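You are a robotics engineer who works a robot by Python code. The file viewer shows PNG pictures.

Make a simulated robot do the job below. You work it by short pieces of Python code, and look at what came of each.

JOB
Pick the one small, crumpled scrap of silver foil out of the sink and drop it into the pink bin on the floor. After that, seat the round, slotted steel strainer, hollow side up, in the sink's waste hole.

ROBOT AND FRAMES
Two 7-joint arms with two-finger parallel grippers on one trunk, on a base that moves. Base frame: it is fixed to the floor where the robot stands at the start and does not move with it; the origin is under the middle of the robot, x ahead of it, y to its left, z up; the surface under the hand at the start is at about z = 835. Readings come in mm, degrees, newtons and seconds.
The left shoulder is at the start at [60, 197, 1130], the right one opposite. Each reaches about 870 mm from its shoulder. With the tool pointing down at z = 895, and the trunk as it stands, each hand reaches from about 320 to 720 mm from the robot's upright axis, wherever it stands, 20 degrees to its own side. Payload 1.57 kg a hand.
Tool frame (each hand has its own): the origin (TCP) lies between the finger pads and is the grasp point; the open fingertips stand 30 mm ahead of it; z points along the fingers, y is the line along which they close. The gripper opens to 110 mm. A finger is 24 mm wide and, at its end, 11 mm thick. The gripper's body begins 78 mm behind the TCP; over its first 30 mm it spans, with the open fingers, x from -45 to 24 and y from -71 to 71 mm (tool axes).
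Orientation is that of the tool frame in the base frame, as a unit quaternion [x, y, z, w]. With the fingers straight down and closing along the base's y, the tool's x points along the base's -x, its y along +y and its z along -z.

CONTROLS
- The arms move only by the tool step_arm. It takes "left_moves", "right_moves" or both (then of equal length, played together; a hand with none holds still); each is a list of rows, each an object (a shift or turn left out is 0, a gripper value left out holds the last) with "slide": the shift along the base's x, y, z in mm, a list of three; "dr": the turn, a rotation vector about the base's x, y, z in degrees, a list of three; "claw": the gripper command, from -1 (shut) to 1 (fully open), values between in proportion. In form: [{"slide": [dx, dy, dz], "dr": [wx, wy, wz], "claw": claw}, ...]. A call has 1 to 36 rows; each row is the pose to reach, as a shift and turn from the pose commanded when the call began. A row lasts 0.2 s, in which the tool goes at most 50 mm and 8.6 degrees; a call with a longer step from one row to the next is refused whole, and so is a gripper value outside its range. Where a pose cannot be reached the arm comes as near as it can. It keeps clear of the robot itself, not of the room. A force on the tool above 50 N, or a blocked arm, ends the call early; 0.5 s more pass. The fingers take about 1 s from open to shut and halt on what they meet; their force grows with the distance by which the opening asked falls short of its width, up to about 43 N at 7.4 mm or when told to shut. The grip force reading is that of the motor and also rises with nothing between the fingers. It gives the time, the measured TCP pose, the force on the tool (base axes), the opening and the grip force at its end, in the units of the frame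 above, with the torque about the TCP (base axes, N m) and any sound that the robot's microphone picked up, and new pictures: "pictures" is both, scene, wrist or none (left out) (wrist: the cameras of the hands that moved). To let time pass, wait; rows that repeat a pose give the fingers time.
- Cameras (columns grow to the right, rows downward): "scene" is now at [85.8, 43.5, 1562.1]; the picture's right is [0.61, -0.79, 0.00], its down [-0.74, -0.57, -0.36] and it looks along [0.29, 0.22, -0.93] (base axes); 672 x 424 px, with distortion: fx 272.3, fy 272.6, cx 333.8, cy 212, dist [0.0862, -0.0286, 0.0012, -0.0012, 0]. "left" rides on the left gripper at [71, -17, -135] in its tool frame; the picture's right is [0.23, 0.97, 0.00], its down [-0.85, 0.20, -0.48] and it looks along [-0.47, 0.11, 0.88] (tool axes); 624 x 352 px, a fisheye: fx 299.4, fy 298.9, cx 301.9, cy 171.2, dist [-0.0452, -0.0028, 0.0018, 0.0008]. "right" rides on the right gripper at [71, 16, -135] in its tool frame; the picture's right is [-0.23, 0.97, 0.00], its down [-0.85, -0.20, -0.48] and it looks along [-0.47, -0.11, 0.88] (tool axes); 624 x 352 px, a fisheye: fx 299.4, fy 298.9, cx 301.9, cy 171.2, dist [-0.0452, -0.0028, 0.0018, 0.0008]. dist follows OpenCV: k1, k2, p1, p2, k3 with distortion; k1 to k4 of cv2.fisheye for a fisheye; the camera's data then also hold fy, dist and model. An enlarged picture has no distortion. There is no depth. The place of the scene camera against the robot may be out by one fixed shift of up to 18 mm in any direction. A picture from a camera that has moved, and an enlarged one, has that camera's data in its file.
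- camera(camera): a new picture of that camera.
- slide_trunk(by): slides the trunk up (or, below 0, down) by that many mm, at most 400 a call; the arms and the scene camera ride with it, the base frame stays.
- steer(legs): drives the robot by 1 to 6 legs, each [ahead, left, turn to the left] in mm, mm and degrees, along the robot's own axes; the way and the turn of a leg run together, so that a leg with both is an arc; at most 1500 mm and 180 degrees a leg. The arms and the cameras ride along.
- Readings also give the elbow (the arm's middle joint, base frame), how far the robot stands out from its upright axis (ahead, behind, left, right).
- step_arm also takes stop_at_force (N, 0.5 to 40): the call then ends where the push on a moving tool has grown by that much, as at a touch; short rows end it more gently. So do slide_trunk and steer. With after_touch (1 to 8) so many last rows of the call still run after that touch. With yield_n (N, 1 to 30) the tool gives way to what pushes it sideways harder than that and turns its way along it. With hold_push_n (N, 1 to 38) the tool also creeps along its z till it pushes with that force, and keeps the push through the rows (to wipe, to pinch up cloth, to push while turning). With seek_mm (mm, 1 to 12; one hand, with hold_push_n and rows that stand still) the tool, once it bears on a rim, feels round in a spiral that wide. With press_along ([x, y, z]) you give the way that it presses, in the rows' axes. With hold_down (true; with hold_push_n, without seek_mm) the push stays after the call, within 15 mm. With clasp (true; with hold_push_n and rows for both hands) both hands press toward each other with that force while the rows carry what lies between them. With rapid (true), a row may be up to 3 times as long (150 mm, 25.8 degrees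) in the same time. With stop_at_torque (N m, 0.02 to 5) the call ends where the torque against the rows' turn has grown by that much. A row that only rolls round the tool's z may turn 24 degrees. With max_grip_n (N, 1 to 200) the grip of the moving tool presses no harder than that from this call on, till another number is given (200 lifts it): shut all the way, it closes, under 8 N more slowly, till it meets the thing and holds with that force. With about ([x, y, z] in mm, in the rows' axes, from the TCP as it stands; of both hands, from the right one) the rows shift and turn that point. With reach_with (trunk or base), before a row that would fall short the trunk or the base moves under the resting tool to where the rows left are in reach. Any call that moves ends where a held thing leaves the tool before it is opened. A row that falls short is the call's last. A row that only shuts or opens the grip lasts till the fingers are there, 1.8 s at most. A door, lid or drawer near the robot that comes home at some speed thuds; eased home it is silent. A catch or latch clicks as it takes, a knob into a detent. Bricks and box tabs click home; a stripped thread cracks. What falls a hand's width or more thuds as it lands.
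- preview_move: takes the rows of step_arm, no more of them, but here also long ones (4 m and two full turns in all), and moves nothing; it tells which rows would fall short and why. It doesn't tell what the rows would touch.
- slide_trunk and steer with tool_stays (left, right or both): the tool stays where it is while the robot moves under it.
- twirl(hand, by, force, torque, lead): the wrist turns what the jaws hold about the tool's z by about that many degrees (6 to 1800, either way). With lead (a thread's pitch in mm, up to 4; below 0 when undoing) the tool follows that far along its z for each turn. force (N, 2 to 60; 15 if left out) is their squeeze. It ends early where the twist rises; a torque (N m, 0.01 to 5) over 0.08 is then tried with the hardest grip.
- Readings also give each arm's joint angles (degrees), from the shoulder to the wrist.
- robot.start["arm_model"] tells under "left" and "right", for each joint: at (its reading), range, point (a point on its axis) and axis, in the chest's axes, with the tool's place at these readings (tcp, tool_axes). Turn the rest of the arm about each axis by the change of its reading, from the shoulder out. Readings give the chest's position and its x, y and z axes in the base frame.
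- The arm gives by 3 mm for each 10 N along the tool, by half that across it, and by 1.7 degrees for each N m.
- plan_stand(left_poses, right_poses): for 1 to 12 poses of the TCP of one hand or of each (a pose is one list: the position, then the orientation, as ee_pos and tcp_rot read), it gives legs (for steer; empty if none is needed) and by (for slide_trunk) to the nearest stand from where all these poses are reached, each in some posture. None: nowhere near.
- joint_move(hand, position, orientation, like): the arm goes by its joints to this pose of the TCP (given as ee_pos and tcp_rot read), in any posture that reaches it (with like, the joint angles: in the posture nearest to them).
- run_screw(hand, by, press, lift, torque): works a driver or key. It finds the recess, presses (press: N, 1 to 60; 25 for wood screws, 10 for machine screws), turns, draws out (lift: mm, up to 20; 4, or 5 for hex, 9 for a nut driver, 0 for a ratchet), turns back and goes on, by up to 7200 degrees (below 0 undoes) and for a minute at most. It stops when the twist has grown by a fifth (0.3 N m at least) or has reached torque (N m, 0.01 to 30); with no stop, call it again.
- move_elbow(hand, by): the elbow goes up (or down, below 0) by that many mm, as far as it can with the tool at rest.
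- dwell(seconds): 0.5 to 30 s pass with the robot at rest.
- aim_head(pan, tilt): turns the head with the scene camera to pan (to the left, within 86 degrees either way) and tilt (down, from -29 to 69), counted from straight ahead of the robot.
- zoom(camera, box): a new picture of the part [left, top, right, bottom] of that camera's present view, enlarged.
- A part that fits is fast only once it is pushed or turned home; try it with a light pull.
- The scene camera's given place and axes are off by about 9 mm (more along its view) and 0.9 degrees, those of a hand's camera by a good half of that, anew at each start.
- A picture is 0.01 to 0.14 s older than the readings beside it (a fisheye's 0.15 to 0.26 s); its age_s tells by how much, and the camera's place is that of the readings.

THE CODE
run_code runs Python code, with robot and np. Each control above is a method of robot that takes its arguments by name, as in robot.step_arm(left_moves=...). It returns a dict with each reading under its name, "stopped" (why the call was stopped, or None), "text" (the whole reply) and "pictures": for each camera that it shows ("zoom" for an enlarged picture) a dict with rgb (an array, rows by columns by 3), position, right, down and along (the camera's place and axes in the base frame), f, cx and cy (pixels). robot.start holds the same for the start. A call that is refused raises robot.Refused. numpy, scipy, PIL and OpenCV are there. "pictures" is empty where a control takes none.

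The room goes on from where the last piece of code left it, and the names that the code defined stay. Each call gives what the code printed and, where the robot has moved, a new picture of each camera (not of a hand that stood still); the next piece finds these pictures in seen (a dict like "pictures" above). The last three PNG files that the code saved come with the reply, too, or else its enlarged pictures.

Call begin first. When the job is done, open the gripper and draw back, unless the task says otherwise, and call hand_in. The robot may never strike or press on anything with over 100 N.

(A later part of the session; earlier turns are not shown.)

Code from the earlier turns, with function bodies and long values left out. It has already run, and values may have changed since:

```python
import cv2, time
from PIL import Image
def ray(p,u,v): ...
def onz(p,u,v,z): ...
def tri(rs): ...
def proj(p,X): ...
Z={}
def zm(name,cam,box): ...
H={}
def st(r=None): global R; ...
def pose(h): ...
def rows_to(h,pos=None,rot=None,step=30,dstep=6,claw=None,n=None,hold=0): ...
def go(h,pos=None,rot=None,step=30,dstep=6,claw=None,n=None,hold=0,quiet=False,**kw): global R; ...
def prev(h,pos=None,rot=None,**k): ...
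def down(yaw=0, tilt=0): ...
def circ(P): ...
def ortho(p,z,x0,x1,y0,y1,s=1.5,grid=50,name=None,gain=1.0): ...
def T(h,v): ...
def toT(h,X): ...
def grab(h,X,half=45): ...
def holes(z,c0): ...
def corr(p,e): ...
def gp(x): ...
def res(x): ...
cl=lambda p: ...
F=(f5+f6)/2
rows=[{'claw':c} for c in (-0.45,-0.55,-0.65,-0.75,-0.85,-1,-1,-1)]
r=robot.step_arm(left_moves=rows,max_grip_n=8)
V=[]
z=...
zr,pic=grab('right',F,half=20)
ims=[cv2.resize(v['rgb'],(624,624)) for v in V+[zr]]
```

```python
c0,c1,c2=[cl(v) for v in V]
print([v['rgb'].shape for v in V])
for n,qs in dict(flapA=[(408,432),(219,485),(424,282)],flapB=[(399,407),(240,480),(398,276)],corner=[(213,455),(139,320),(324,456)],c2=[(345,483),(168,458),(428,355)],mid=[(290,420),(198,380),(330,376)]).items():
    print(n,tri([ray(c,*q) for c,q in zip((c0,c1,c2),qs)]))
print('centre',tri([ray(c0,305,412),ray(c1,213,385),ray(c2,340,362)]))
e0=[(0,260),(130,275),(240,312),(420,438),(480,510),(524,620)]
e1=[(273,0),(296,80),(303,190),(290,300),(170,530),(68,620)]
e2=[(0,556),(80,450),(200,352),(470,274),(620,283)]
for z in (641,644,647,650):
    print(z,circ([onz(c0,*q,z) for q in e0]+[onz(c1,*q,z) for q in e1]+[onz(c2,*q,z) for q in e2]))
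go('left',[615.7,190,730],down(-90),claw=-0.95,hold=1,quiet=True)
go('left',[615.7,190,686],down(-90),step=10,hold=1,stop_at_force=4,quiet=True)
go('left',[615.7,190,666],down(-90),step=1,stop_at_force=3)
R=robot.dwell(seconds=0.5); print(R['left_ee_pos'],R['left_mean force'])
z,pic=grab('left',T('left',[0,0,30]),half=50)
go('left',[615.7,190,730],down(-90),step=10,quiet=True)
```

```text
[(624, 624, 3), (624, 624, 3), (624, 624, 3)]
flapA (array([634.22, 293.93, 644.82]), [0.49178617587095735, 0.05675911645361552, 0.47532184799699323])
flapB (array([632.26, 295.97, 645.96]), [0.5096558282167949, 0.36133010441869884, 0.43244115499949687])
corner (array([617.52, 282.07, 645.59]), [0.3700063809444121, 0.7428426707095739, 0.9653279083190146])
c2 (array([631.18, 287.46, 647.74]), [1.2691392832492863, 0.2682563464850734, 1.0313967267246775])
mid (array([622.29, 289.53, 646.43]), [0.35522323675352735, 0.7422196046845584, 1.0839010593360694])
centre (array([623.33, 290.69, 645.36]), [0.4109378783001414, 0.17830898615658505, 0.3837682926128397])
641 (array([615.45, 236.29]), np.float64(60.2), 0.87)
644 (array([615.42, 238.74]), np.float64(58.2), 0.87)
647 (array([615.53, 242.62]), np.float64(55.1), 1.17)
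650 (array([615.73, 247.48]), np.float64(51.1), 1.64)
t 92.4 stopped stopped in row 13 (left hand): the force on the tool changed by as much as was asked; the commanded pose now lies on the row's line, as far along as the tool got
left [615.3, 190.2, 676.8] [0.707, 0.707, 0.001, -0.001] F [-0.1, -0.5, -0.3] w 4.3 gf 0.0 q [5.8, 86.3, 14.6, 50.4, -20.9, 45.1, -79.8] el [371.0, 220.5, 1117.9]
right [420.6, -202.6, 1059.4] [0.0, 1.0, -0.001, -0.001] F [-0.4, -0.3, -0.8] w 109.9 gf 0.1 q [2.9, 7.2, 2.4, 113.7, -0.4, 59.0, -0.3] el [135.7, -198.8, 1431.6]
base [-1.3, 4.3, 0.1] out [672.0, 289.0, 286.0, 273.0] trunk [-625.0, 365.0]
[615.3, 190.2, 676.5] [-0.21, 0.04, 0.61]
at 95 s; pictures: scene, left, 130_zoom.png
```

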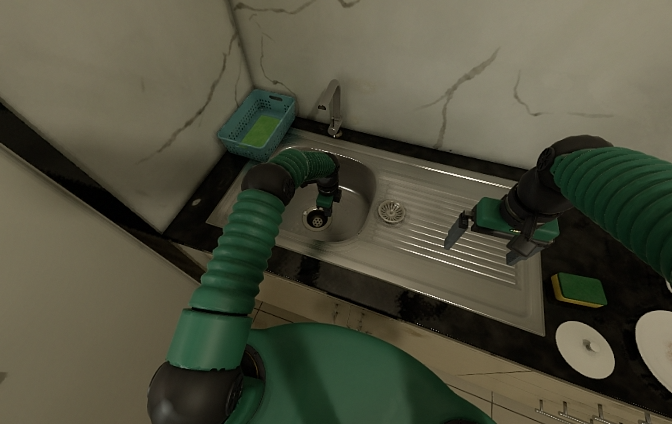

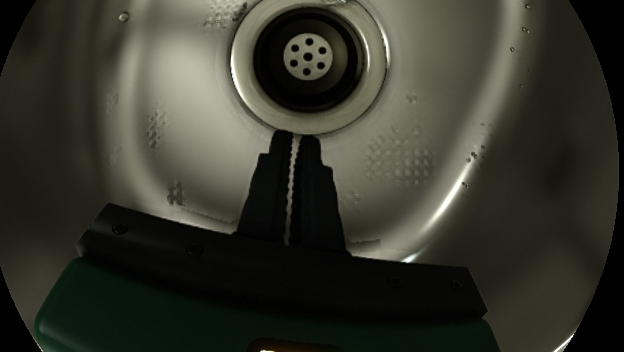

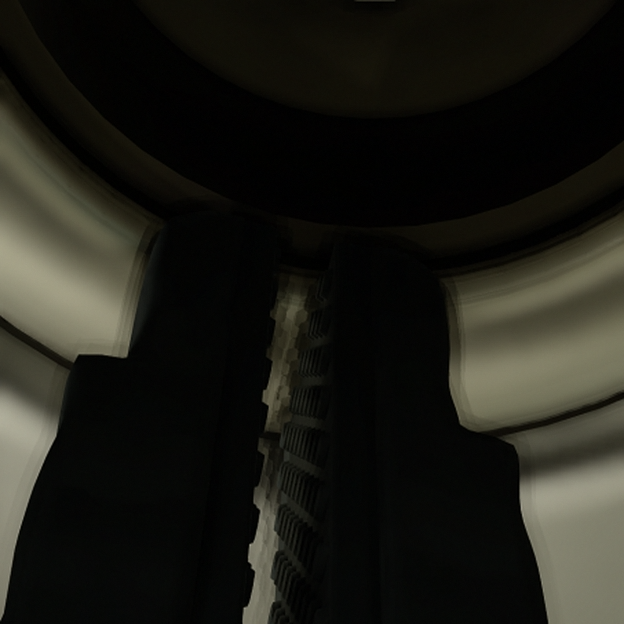

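```python
def probe(h,x,y,z0,z1,Q):
    global R
    go(h,[x,y,z0],Q,step=10,hold=2,quiet=True,stop_at_force=5)
    go(h,[x,y,z1],Q,step=0.8,stop_at_force=3,quiet=True)
    s=R['stopped']
    for i in range(4):
        R=robot.step_arm(**{h+'_moves':[{'slide':[0,0,-0.5]}]*4})
        if R[h+'_mean force'][2]>1.5: break
    print((x,y),bool(s),R[h+'_ee_pos'],R[h+'_mean force'],R[h+'_wrist_torque'])
    go(h,[x,y,z0+3],Q,step=4,quiet=True)
for rad in (36,42,52,60,80):
    probe('left',615.7,237.3-rad,683,670,down(-90))
go('left',[615.7,190,730],down(-90),step=10,quiet=True)
```

```text
(615.7, 201.3) True [617.6, 201.3, 675.6] [-0.7, 0.93, 2.19] [0.0, -0.04, 0.02]
(615.7, 195.3) True [613.7, 196.2, 675.6] [0.29, 1.07, 1.58] [-0.02, 0.0, 0.01]
(615.7, 185.3) True [615.5, 186.1, 676.4] [-0.64, -1.37, 3.61] [-0.05, -0.03, -0.02]
(615.7, 177.3) True [616.2, 177.6, 677.8] [-0.17, 0.53, 1.77] [-0.01, 0.03, -0.04]
(615.7, 157.3) True [615.1, 157.3, 678.0] [-0.18, 0.46, 1.66] [0.04, -0.02, 0.0]
at 129 s; pictures: scene
```

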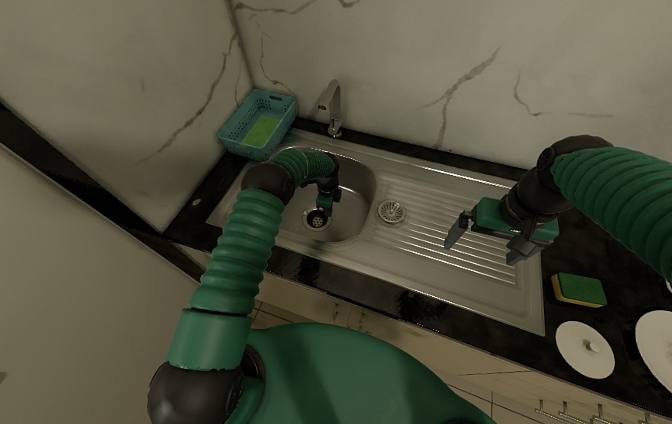

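```python
go('left',[622,289,725],down(-90),claw=-0.3,hold=2,quiet=True)
R=robot.dwell(seconds=0.7)
z,pic=grab('left',[623,290,645],half=30); V.append(z)
ims=[ortho(cl(v),645.5,603,643,270,310,s=13,grid=5) for v in V]
Image.fromarray(np.vstack([np.hstack(ims[:2]),np.hstack(ims[2:])])).save('foil.png')
```

```text
at 131 s; pictures: scene, left, foil.png
```

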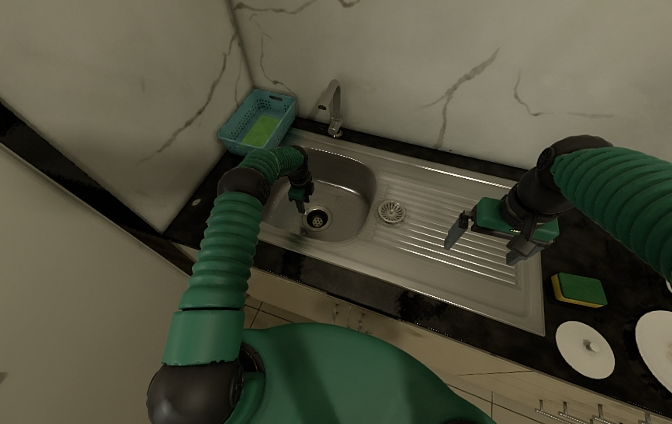

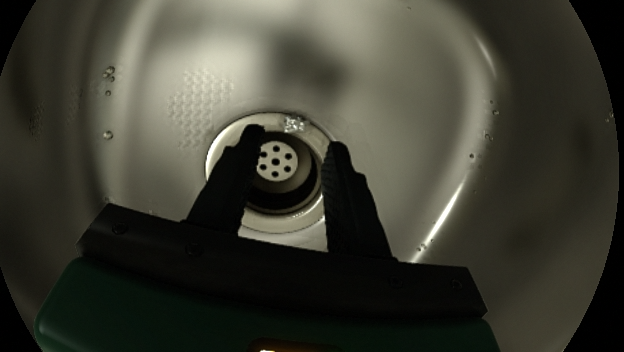

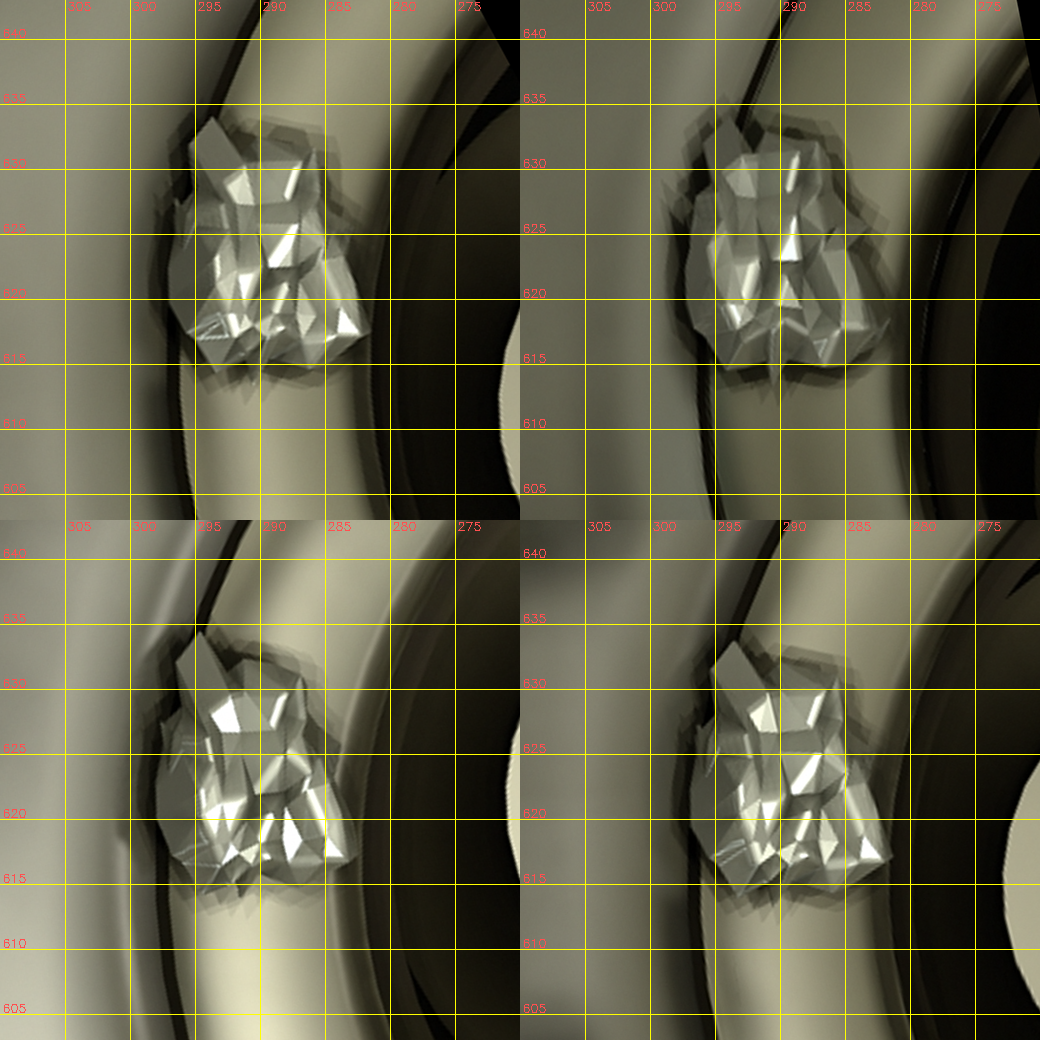

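```python
Q=down(-95)
go('left',[624,288,690],Q,step=8,claw=-0.47,hold=2,quiet=True,stop_at_force=5)
go('left',[624,288,683],Q,step=3,hold=2,stop_at_force=5,quiet=True); print(R['left_ee_pos'],R['left_grip_width'])
go('left',[624,288,672],Q,step=0.8,stop_at_force=3,quiet=True); print(R['left_ee_pos'],R['stopped'])
for i in range(6):
    R=robot.step_arm(left_moves=[{'slide':[0,0,-0.6]}]*4); print(R['left_ee_pos'],R['left_mean force'])
    if R['left_mean force'][2]>5: break
z,pic=grab('left',[623,290,645],half=45)
```

```text
[624.7, 285.9, 682.8] 29.3
[624.8, 288.9, 677.0] stopped in row 9 (left hand): the force on the tool changed by as much as was asked; the commanded pose now lies on the row's line, as far along as the tool got
[625.5, 289.1, 676.4] [0.23, 1.23, 1.48]
[625.5, 289.1, 676.3] [0.33, 1.29, 2.01]
[625.5, 289.0, 676.3] [-1.07, 0.31, 4.43]
[625.5, 289.0, 676.3] [-1.1, 0.3, 4.73]
[625.4, 289.0, 676.2] [-0.57, 0.59, 6.19]
at 141 s; pictures: scene, left, 172_zoom.png
```

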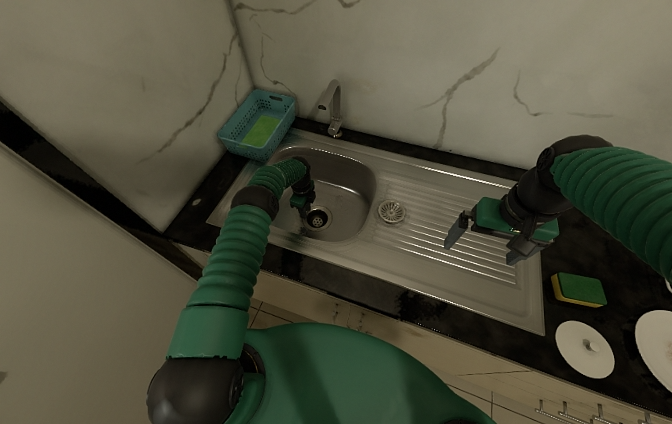

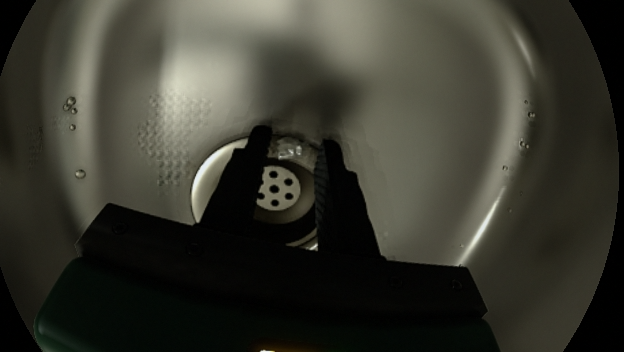

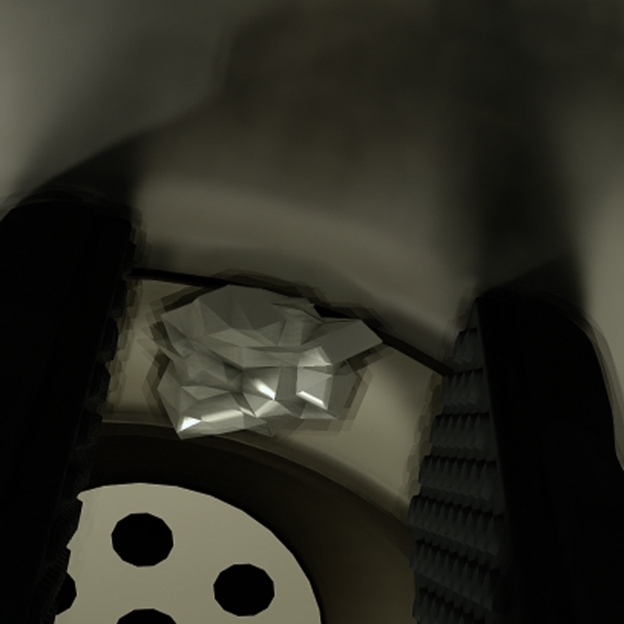

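```python
R=robot.step_arm(left_moves=[{'slide':[-0.3,-1,0]},{'slide':[-0.6,-2,0]},{'slide':[-1,-3.5,0]}]+[{'slide':[-1,-3.5,0]}]*3); print(R['left_ee_pos'],R['left_mean force'])
z,pic=grab('left',[623,290,645],half=45)
rows=[{'claw':c} for c in (-0.55,-0.62,-0.7,-0.8,-1,-1,-1)]
r=robot.step_arm(left_moves=rows,max_grip_n=8); st(r)
R=robot.dwell(seconds=0.5); print(R['left_ee_pos'],R['left_mean force'],R['left_grip_width'])
z,pic=grab('left',[623,290,645],half=45)
```

```text
[624.2, 285.9, 676.4] [0.95, 3.96, 6.56]
t 144.9 stopped None
left [623.1, 284.5, 676.8] [0.738, 0.674, 0.003, -0.001] F [-0.5, 1.0, 7.5] w 14.4 gf 8.0 q [14.8, 90.1, 16.1, 42.0, -21.6, 49.6, -95.7] el [361.9, 265.8, 1095.1]
right [419.2, -201.7, 1060.7] [0.0, 1.0, -0.001, -0.001] F [-0.7, -0.4, 1.2] w 109.9 gf 0.1 q [2.9, 7.3, 2.4, 113.6, -0.4, 59.0, -0.3] el [135.3, -199.6, 1432.8]
base [-1.3, 4.3, 0.1] out [680.0, 289.0, 380.0, 273.0] trunk [-625.0, 365.0]
[623.1, 284.5, 676.8] [-0.88, 0.76, 6.87] 14.4
at 145 s; pictures: scene, left, 176_zoom.png, 180_zoom.png
```

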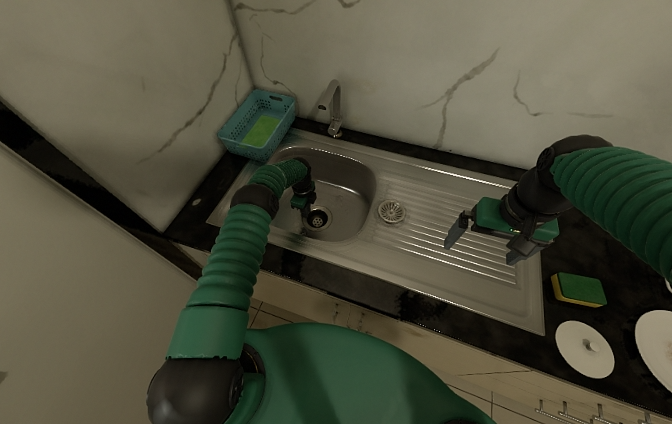

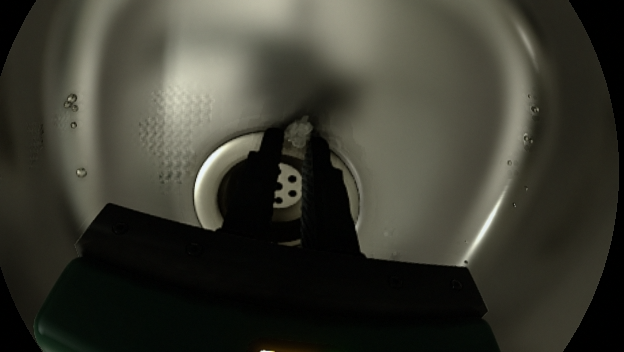

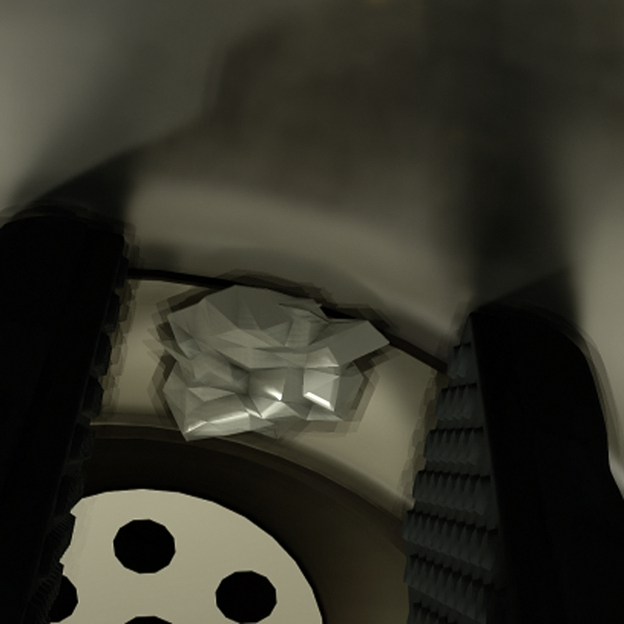

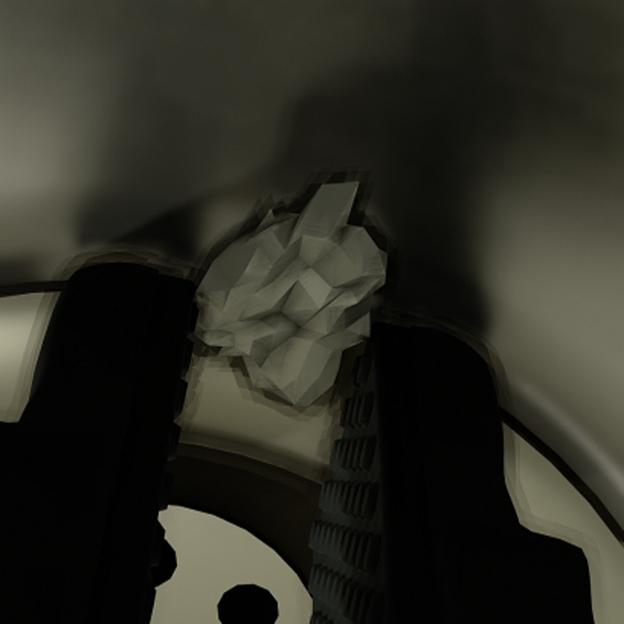

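```python
rows=[{'slide':[0,0,1]},{'slide':[0,0,2]},{'slide':[0,1,3]},{'slide':[0,2,4]},{'slide':[0,4,5]}]+[{'slide':[0,y,5.5]} for y in (7,10,13,16,19,22,22,22)]
r=robot.step_arm(left_moves=rows); st(r); print(r['left_mean force'])
z,pic=grab('left',T('left',[5,0,30]),half=45)
```

```text
t 148.1 stopped None
left [623.0, 307.2, 680.0] [0.739, 0.674, 0.001, 0.001] F [0.1, 0.1, 0.5] w 14.5 gf 8.6 q [17.0, 90.4, 16.4, 40.6, -21.5, 50.7, -98.3] el [359.0, 279.0, 1095.0]
right [421.2, -200.9, 1060.5] [0.0, 1.0, -0.001, -0.001] F [0.3, -0.5, 0.6] w 109.9 gf 0.1 q [2.9, 7.2, 2.4, 113.7, -0.4, 59.0, -0.3] el [136.0, -199.6, 1431.7]
base [-1.3, 4.3, 0.1] out [681.0, 289.0, 403.0, 272.0] trunk [-625.0, 365.0]
[-0.31, -0.08, -0.2]
at 148 s; pictures: scene, left, 184_zoom.png
```

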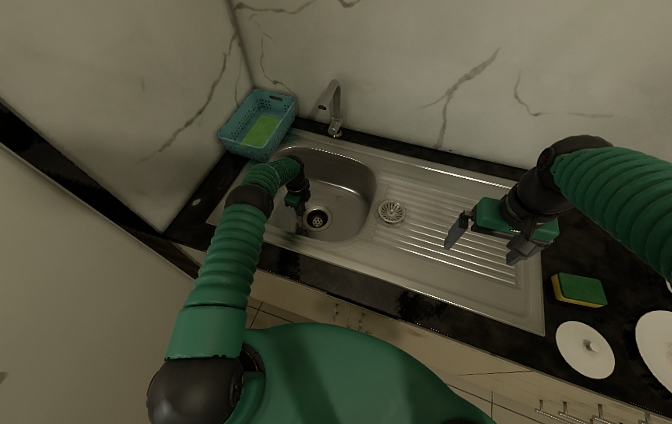

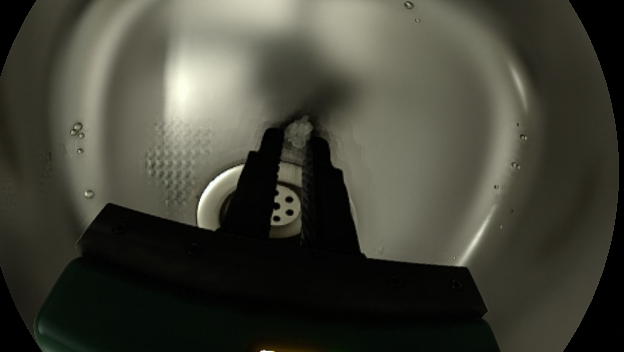

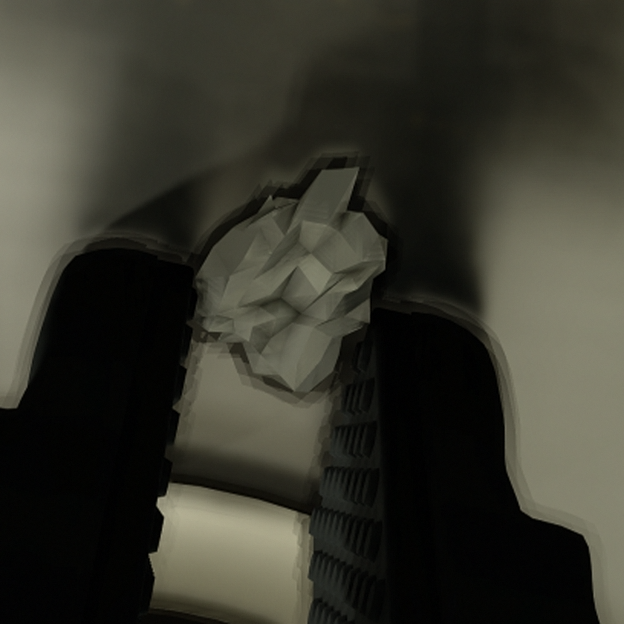

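```python
robot.step_arm(left_moves=[{'slide':[0,0,-1]}]*2)
r=robot.step_arm(left_moves=[{'claw':c} for c in (-0.72,-0.66,-0.6,-0.5,-0.45,-0.45,-0.45)]); R=r; print(r['left_grip_width'],r['left_ee_pos'],r['left_ft_force'])
go('left',[623,312,700],step=4,hold=1,quiet=True)
R=robot.dwell(seconds=0.7); st()
z,pic=grab('left',[624,319,648],half=35)
ortho(cl(z),647.5,600,648,295,343,s=13,grid=5,name='foil.png',gain=1.3);
```

```text
30.7 [623.8, 306.3, 677.9] [-0.4, 0.1, -0.3]
t 153.8 stopped None
left [622.0, 312.0, 700.3] [0.739, 0.674, -0.003, -0.001] F [-0.2, -0.3, 0.6] w 30.7 gf 0.1 q [18.1, 86.6, 16.5, 44.4, -21.3, 51.2, -98.5] el [358.4, 283.1, 1115.7]
right [421.2, -200.8, 1060.4] [0.0, 1.0, -0.001, -0.001] F [-0.1, 0.0, -0.7] w 109.9 gf 0.1 q [2.9, 7.2, 2.4, 113.7, -0.4, 59.0, -0.3] el [136.0, -199.6, 1431.7]
base [-1.3, 4.3, 0.1] out [680.0, 289.0, 409.0, 272.0] trunk [-625.0, 365.0]
at 154 s; pictures: scene, left, foil.png
```

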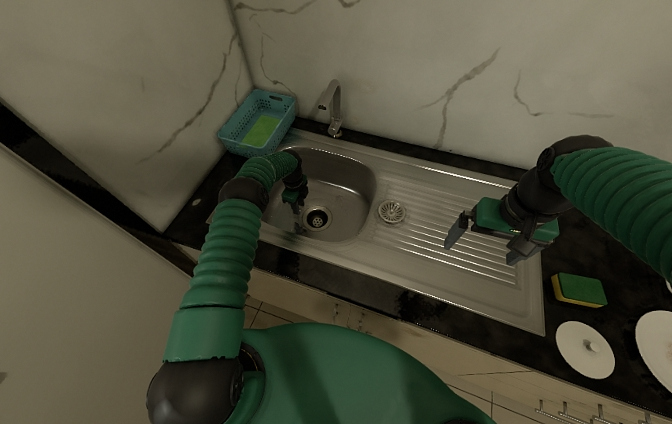

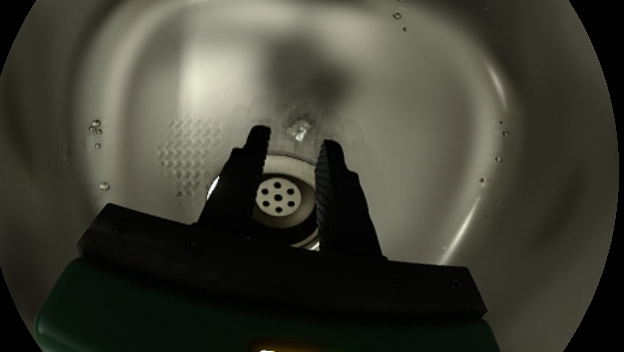

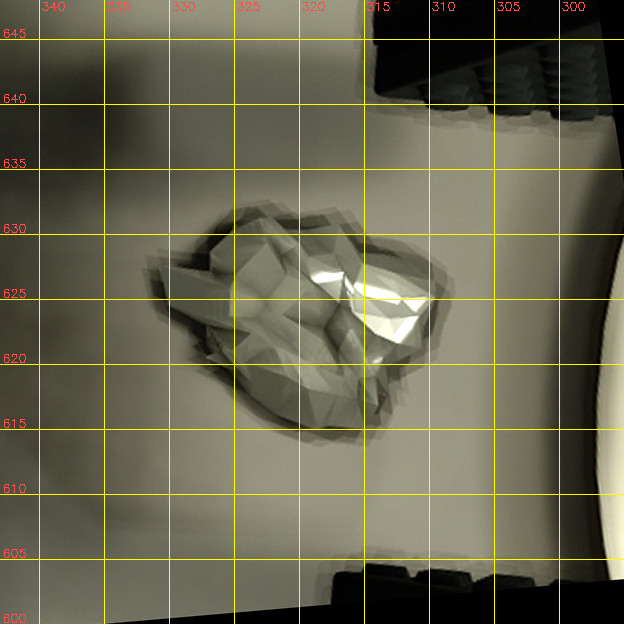

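```python
go('left',[620,300,740],step=10,quiet=True)
go('left',[620,300,740],down(-10),quiet=True)
Q=down(73)
go('left',[623.3,319,740],Q,quiet=True)
go('left',[623.3,319,695],Q,step=10,hold=2,quiet=True,stop_at_force=5)
R=robot.dwell(seconds=0.7); st()
z,pic=grab('left',[624,319,648],half=45)
ortho(cl(z),647.5,600,648,295,343,s=13,grid=5,name='foil.png',gain=1.3);
```

```text
t 165.2 stopped None
left [624.3, 320.4, 694.8] [-0.595, 0.804, -0.001, 0.002] F [0.3, 0.9, 0.9] w 30.7 gf 0.0 q [7.3, 88.3, -13.6, 41.3, 17.5, 51.6, 54.4] el [368.2, 244.7, 1101.4]
right [421.2, -201.0, 1060.4] [0.0, 1.0, -0.001, -0.001] F [0.0, -0.4, 0.2] w 109.9 gf 0.1 q [2.9, 7.2, 2.4, 113.7, -0.4, 59.0, -0.3] el [133.2, -199.8, 1435.6]
base [-1.3, 4.3, 0.1] out [685.0, 289.0, 368.0, 272.0] trunk [-625.0, 365.0]
at 165 s; pictures: scene, left, foil.png
```

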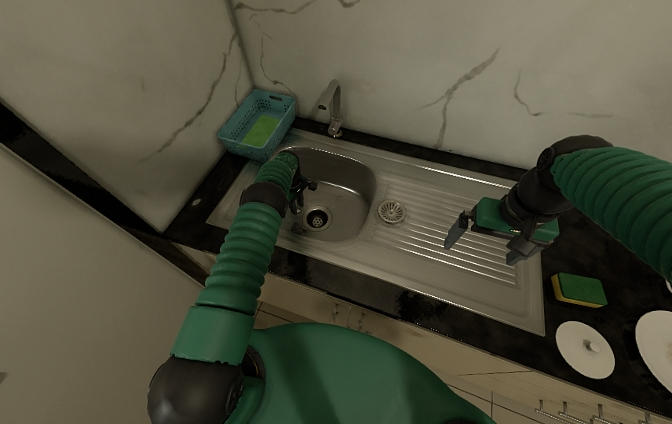

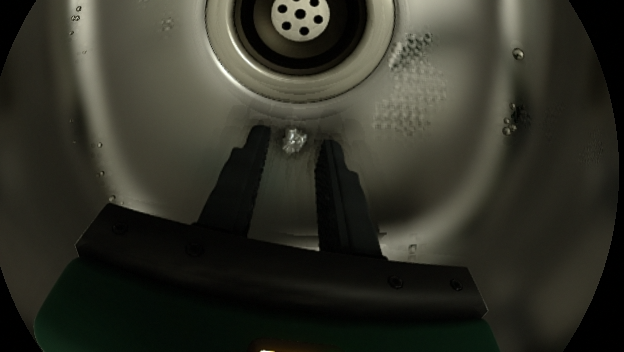

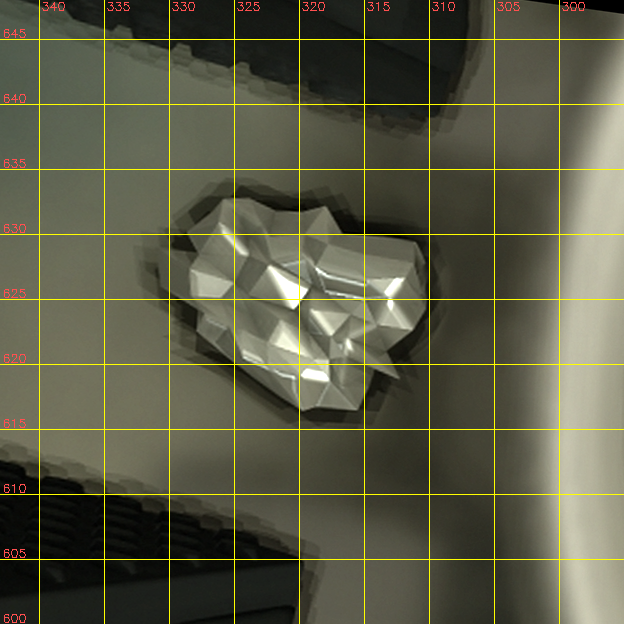

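```python
go('left',[624.2,319.7,684],Q,step=3,hold=2,stop_at_force=5,quiet=True); print(R['left_ee_pos'],R['left_grip_width'])
go('left',[624.2,319.7,672],Q,step=0.8,stop_at_force=3,quiet=True); print(R['left_ee_pos'],R['stopped'])
for i in range(6):
    R=robot.step_arm(left_moves=[{'slide':[0,0,-0.7]}]*4); print(R['left_ee_pos'],R['left_mean force'])
    if R['left_mean force'][2]>4.5: break
rows=[{'claw':c} for c in (-0.52,-0.6,-0.66,-0.72,-0.8,-1,-1,-1)]
r=robot.step_arm(left_moves=rows,max_grip_n=8); st(r)
R=robot.dwell(seconds=0.5); print(R['left_ee_pos'],R['left_mean force'],R['left_grip_width'])
z,pic=grab('left',T('left',[0,0,30]),half=45)
rows=[{'slide':[0,0,k]} for k in (1,2,3,4,6,9,12,16,20,25,25,25)]
r=robot.step_arm(left_moves=rows); st(r)
z,pic=grab('left',T('left',[0,0,30]),half=45)
```

```text
[622.6, 320.0, 684.5] 30.7
[624.3, 319.8, 681.0] stopped in row 8 (left hand): the force on the tool changed by as much as was asked; the commanded pose now lies on the row's line, as far along as the tool got
[624.2, 319.8, 681.0] [1.33, 0.05, 1.61]
[624.1, 319.7, 680.9] [2.28, 0.7, 4.3]
[624.1, 319.7, 680.9] [1.96, 0.44, 4.34]
[624.2, 319.7, 680.8] [2.11, 0.64, 5.86]
t 175.1 stopped None
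left [620.7, 320.3, 679.8] [-0.597, 0.802, 0.005, -0.005] F [-6.5, 1.0, 6.5] w 14.4 gf 9.3 q [7.8, 92.9, -14.0, 34.7, 17.1, 54.3, 55.9] el [364.1, 250.0, 1081.5]
right [418.8, -200.7, 1060.5] [0.0, 1.0, -0.001, -0.001] F [-0.3, 0.3, 0.3] w 109.9 gf 0.0 q [2.9, 7.4, 2.4, 113.6, -0.4, 59.0, -0.3] el [135.4, -201.8, 1432.5]
base [-1.3, 4.3, 0.1] out [684.0, 289.0, 367.0, 273.0] trunk [-625.0, 365.0]
[620.7, 320.3, 679.8] [-6.56, 0.31, 7.07] 14.4
t 178.1 stopped None
left [624.2, 319.2, 701.6] [-0.597, 0.803, 0.0, -0.001] F [0.5, -1.0, -0.9] w 13.8 gf 8.7 q [7.2, 87.1, -13.5, 42.2, 17.3, 52.0, 54.4] el [366.4, 245.1, 1111.2]
right [421.9, -201.5, 1060.3] [0.0, 1.0, -0.001, -0.001] F [-0.4, -1.1, -1.0] w 109.9 gf 0.0 q [2.9, 7.2, 2.4, 113.7, -0.4, 59.0, -0.3] el [131.0, -202.8, 1435.8]
base [-1.3, 4.3, 0.1] out [685.0, 289.0, 367.0, 272.0] trunk [-625.0, 365.0]
at 178 s; pictures: scene, left, 210_zoom.png, 213_zoom.png
```

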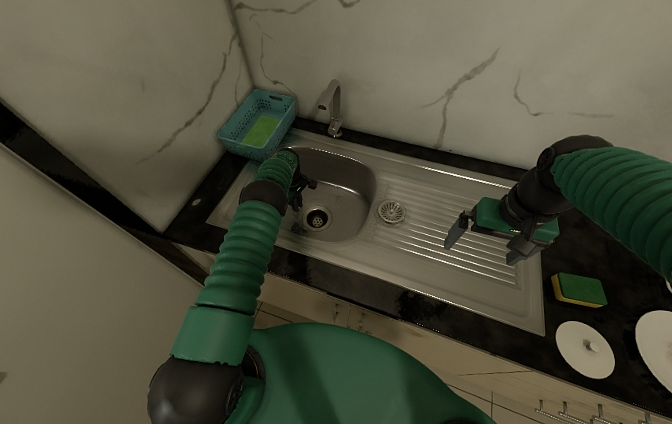

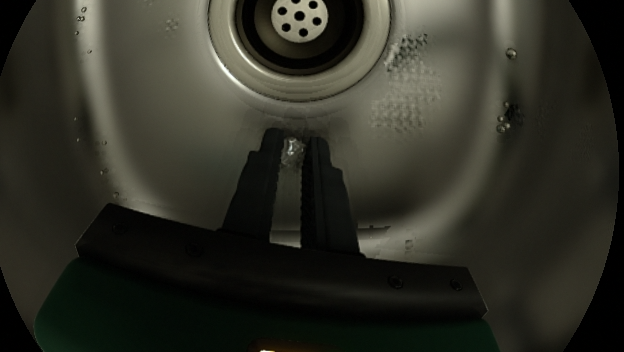

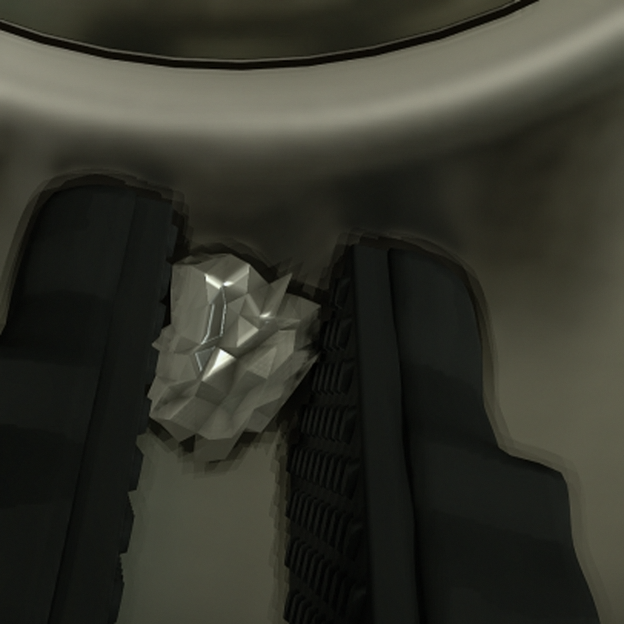

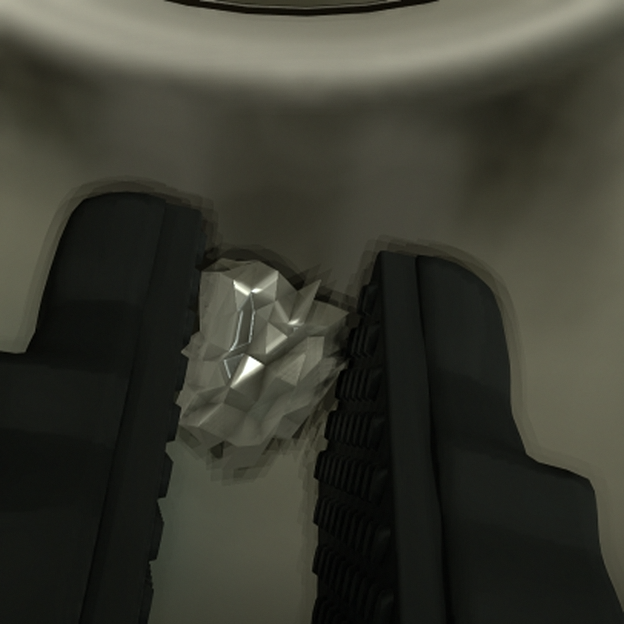

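```python
R=robot.dwell(seconds=4); print(R['left_grip_width'])
go('left',[600,325,760],Q,step=12,quiet=True); print(R['left_grip_width'])
go('left',[560,325,930],Q,step=20,hold=1); 
z,pic=grab('left',T('left',[0,0,30]),half=45)
b=H[(86,55)]
# wall plane: y = 609-0.08*(x-353)
def onwall(p,u,v,off=0):
    o,d=ray(p,u,v); n=np.array([0.08,1,0]); t=(609+0.08*353-off-n@o)/(n@d); return o+d*t
print('sill',onwall(b,299,186),onwall(b,290,165,50),onwall(b,290,180,50),'handle/hinge',onwall(b,258,110))
for P,y in [([300,450,1000],73),([100,470,950],90),([-50,480,850],100),([-110,520,600],100),([-110,520,450],100)]:
    print(P); prev('left',P,down(y),n=12)
```

```text
13.8
13.8
t 186.3 stopped None
left [560.9, 325.3, 928.5] [-0.596, 0.803, -0.001, 0.0] F [-0.2, 0.5, 0.2] w 13.8 gf 8.8 q [3.9, 45.2, -16.2, 81.9, 14.2, 54.7, 49.4] el [303.2, 225.0, 1324.8]
right [422.4, -201.4, 1060.0] [0.0, 1.0, -0.001, -0.001] F [0.8, -0.1, 0.0] w 109.9 gf 0.1 q [2.9, 7.3, 2.4, 113.7, -0.4, 59.0, -0.3] el [134.0, -200.4, 1434.2]
base [-1.4, 4.3, 0.1] out [621.0, 289.0, 375.0, 272.0] trunk [-625.0, 365.0]
sill [-30.07 639.65 941.54] [ -37.52  590.24 1081.76] [ -45.19  590.86 1025.1 ] handle/hinge [ -92.92  644.67 1202.08]
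[300, 450, 1000]
every row is in reach
[100, 470, 950]
every row is in reach
[-50, 480, 850]
every row is in reach
[-110, 520, 600]
every row is in reach
[-110, 520, 450]
every row is in reach
at 186 s; pictures: scene, left, 219_zoom.png
```

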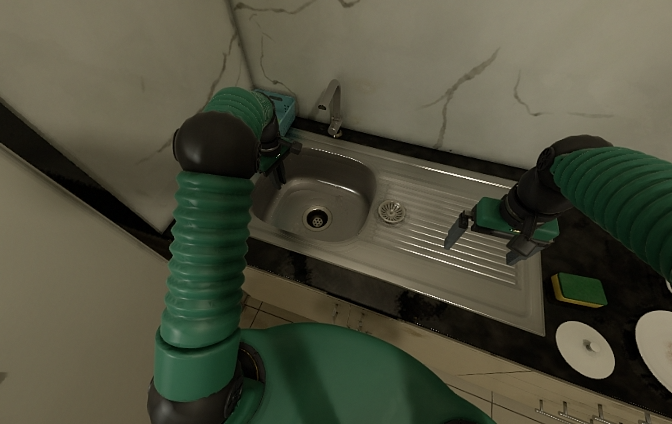

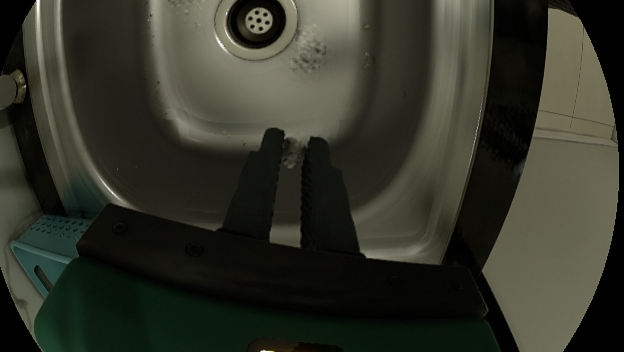

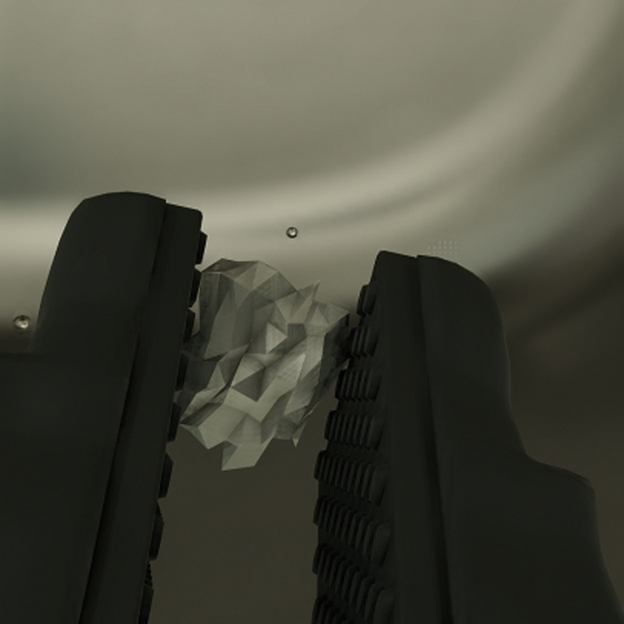

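```python
go('left',[380,450,950],down(80),step=20,hold=0,quiet=True); print(R['left_grip_width'],R['stopped'],R['stands out'])
go('left',[200,470,930],down(90),step=20,quiet=True); print(R['left_grip_width'],R['stopped'],R['stands out'])
go('left',[60,480,820],down(90),step=20,hold=1)
R=robot.aim_head(pan=86,tilt=66)
```

```text
13.8 None [466.0, 290.0, 506.0, 272.0]
13.8 None [466.0, 290.0, 520.0, 272.0]
t 194.1 stopped None
left [58.1, 480.0, 820.7] [0.709, -0.705, 0.004, -0.002] F [-0.3, -0.4, -0.5] w 13.8 gf 8.5 q [84.0, 34.5, -7.2, 137.8, 30.6, 9.1, -30.0] el [77.1, 401.1, 1366.5]
right [420.4, -200.7, 1060.2] [0.0, 1.0, -0.001, -0.001] F [0.5, 0.0, 0.6] w 109.9 gf 0.0 q [3.0, 7.6, 2.4, 113.4, -0.4, 59.1, -0.4] el [137.0, -198.4, 1434.2]
base [-1.4, 4.3, 0.1] out [466.0, 291.0, 532.0, 272.0] trunk [-625.0, 365.0]
at 196 s; pictures: scene, left
```

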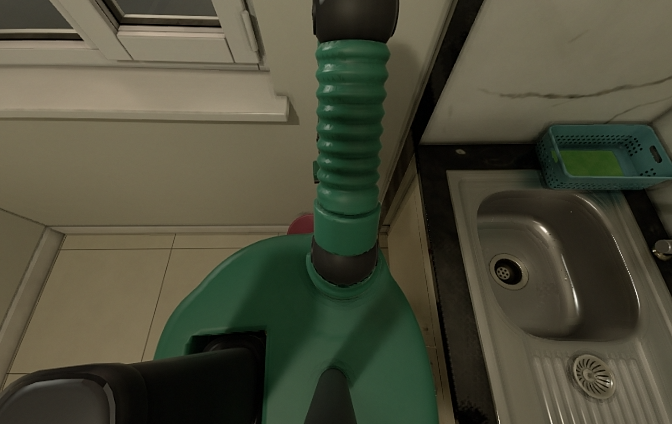

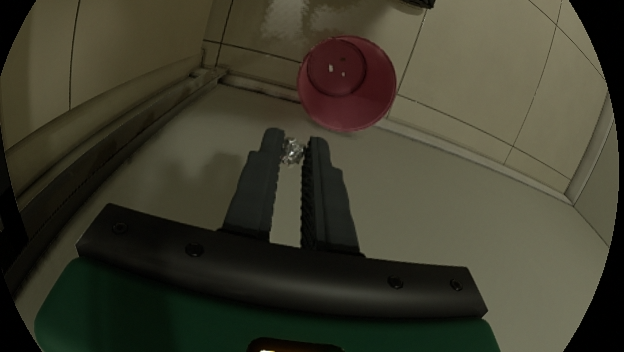

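```python
b1=zm('b1','left',[285,25,410,150])
print(onz(cl(b1),312,312,300))
go('left',[-40,500,650],down(90),step=20,hold=1)
R=robot.dwell(seconds=0.6)
pb=robot.camera(camera='left')['pictures']['left']
b2=zm('b2','left',[200,10,420,230])
```

```text
[-60.45 498.14 300.  ]
t 198.8 stopped None
left [-38.5, 499.5, 647.9] [-0.705, 0.709, -0.002, -0.002] F [-0.3, 0.0, -0.6] w 13.8 gf 8.5 q [109.6, 69.8, 1.5, 114.2, 20.9, -4.1, -40.3] el [-42.2, 484.5, 1205.4]
right [419.7, -201.0, 1060.0] [0.0, 1.0, -0.001, -0.001] F [-0.5, -0.2, -0.7] w 109.9 gf 0.0 q [3.0, 7.6, 2.4, 113.4, -0.4, 59.1, -0.5] el [137.0, -198.4, 1434.2]
base [-1.3, 4.3, 0.1] out [465.0, 291.0, 572.0, 272.0] trunk [-625.0, 365.0]
at 199 s; pictures: scene, left, 231_zoom.png, 235_zoom.png
```

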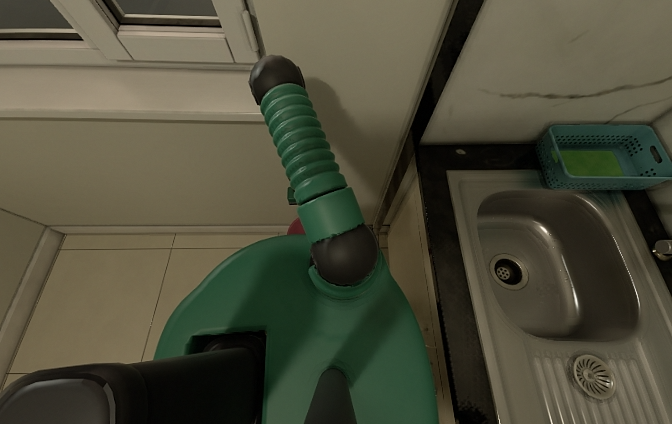

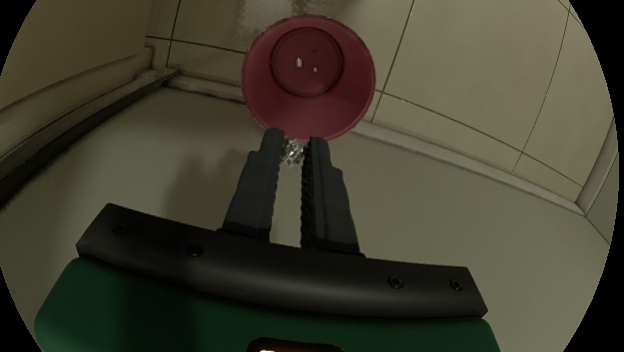

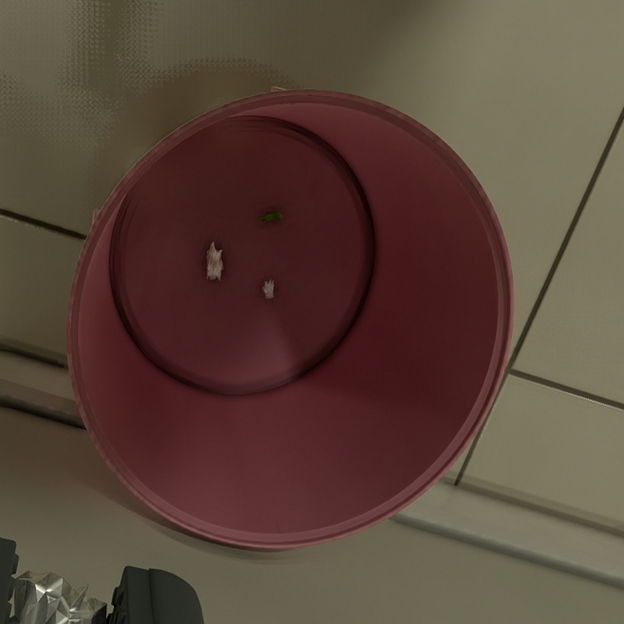

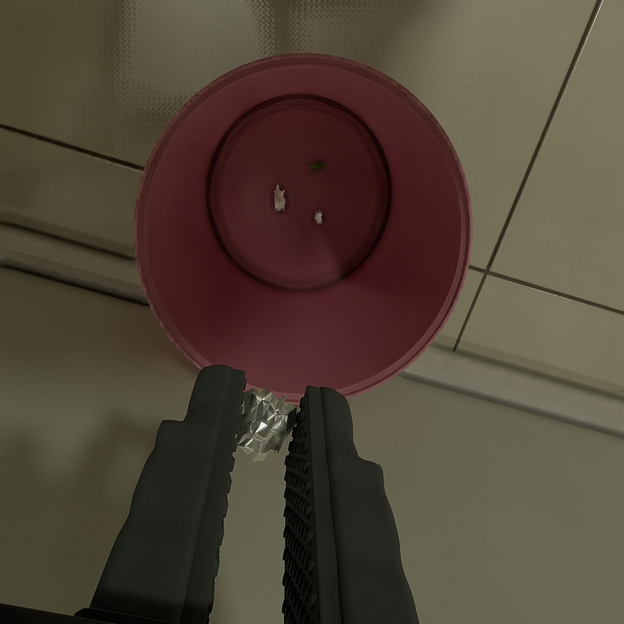

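```python
r1=[(67,340),(290,89),(513,290),(270,549),(130,170),(445,140),(470,445),(120,480)]
r2=[(134,235),(300,53),(473,230),(175,115),(430,108),(430,345),(165,330)]
for z in (200,230,260,290,320):
    print(z,circ([onz(cl(b1),*q,z) for q in r1]),circ([onz(cl(b2),*q,z) for q in r2]))
print('bit',tri([ray(cl(b1),268,289),ray(cl(b2),318,217)]))
print('skirting',onz(cl(b2),520,372,0),onz(cl(b2),60,238,0),onz(cl(b2),600,400,0))
hh=robot.camera(camera='scene')['pictures']['scene']
p=zm('sill','scene',[170,40,350,200])
prev('left',[-65,505,500],down(90)); prev('left',[-65,505,400],down(90)); prev('left',[-65,505,330],down(90))
```

```text
200 (array([-71.82, 530.15]), np.float64(132.3), 0.61) (array([-63.15, 531.71]), np.float64(136.0), 0.36)
230 (array([-66.18, 525.15]), np.float64(127.1), 0.58) (array([-61.25, 526.15]), np.float64(129.0), 0.34)
260 (array([-60.54, 520.15]), np.float64(121.8), 0.56) (array([-59.35, 520.58]), np.float64(122.0), 0.32)
290 (array([-54.89, 515.15]), np.float64(116.6), 0.54) (array([-57.45, 515.01]), np.float64(115.0), 0.3)
320 (array([-49.25, 510.15]), np.float64(111.3), 0.51) (array([-55.55, 509.45]), np.float64(108.0), 0.28)
bit (array([-82.65, 532.79,   6.35]), [0.49648816295106196, 0.49648816295115333])
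skirting [-357.41  649.24    0.  ] [182.27 617.63   0.  ] [-464.23  660.96    0.  ]
every row is in reach
every row is in reach
left hand would fall short: row 11 (row 11: the arm is stretched; short by 30.0 mm and 0.0 degrees; the last pose is in reach with the trunk moved by -100.0 mm; with reach_with the robot looks for a place from which the rows are in reach)
at 199 s; pictures: scene, 238_zoom.png
```

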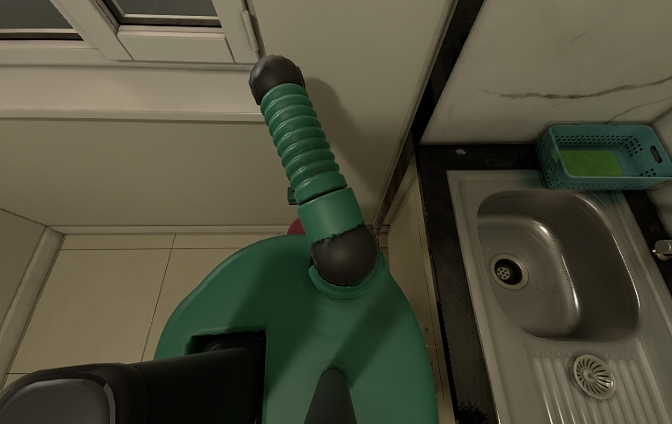

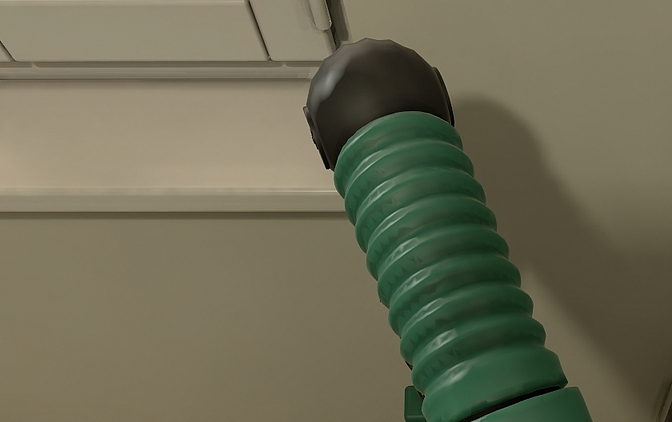

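```python
r=robot.steer(legs=[[-20,-90,0]]); st(r)
prev('left',[-60,505,400],down(90));prev('left',[-60,505,340],down(90))
```

```text
t 201.2 stopped None
left [-59.7, 395.8, 657.4] [-0.705, 0.709, 0.006, 0.006] F [0.5, -1.4, 0.0] w 13.8 gf 8.5 q [109.8, 69.8, 1.6, 114.3, 20.8, -4.3, -40.3] el [-66.1, 388.9, 1207.7]
right [399.8, -312.0, 1056.1] [0.0, 1.0, 0.008, -0.001] F [0.7, -0.7, -0.3] w 109.9 gf 0.0 q [2.9, 7.6, 2.4, 113.4, -0.4, 59.1, -0.3] el [115.0, -292.9, 1433.2]
base [-21.6, -92.6, 0.2] out [465.0, 317.0, 554.0, 290.0] trunk [-625.0, 365.0]
left hand would fall short: row 10 (row 10: the arm is stretched; short by 29.0 mm and 0.0 degrees; the last pose is in reach with the trunk moved by -100.0 mm; with reach_with the robot looks for a place from which the rows are in reach)
left hand would fall short: row 10, 11, 12 (row 10: the arm is stretched; short by 23.0 mm and 0.0 degrees; the last pose is in reach with the trunk moved by -200.0 mm; with reach_with the robot looks for a place from which the rows are in reach)
at 201 s; pictures: scene, right, left
```

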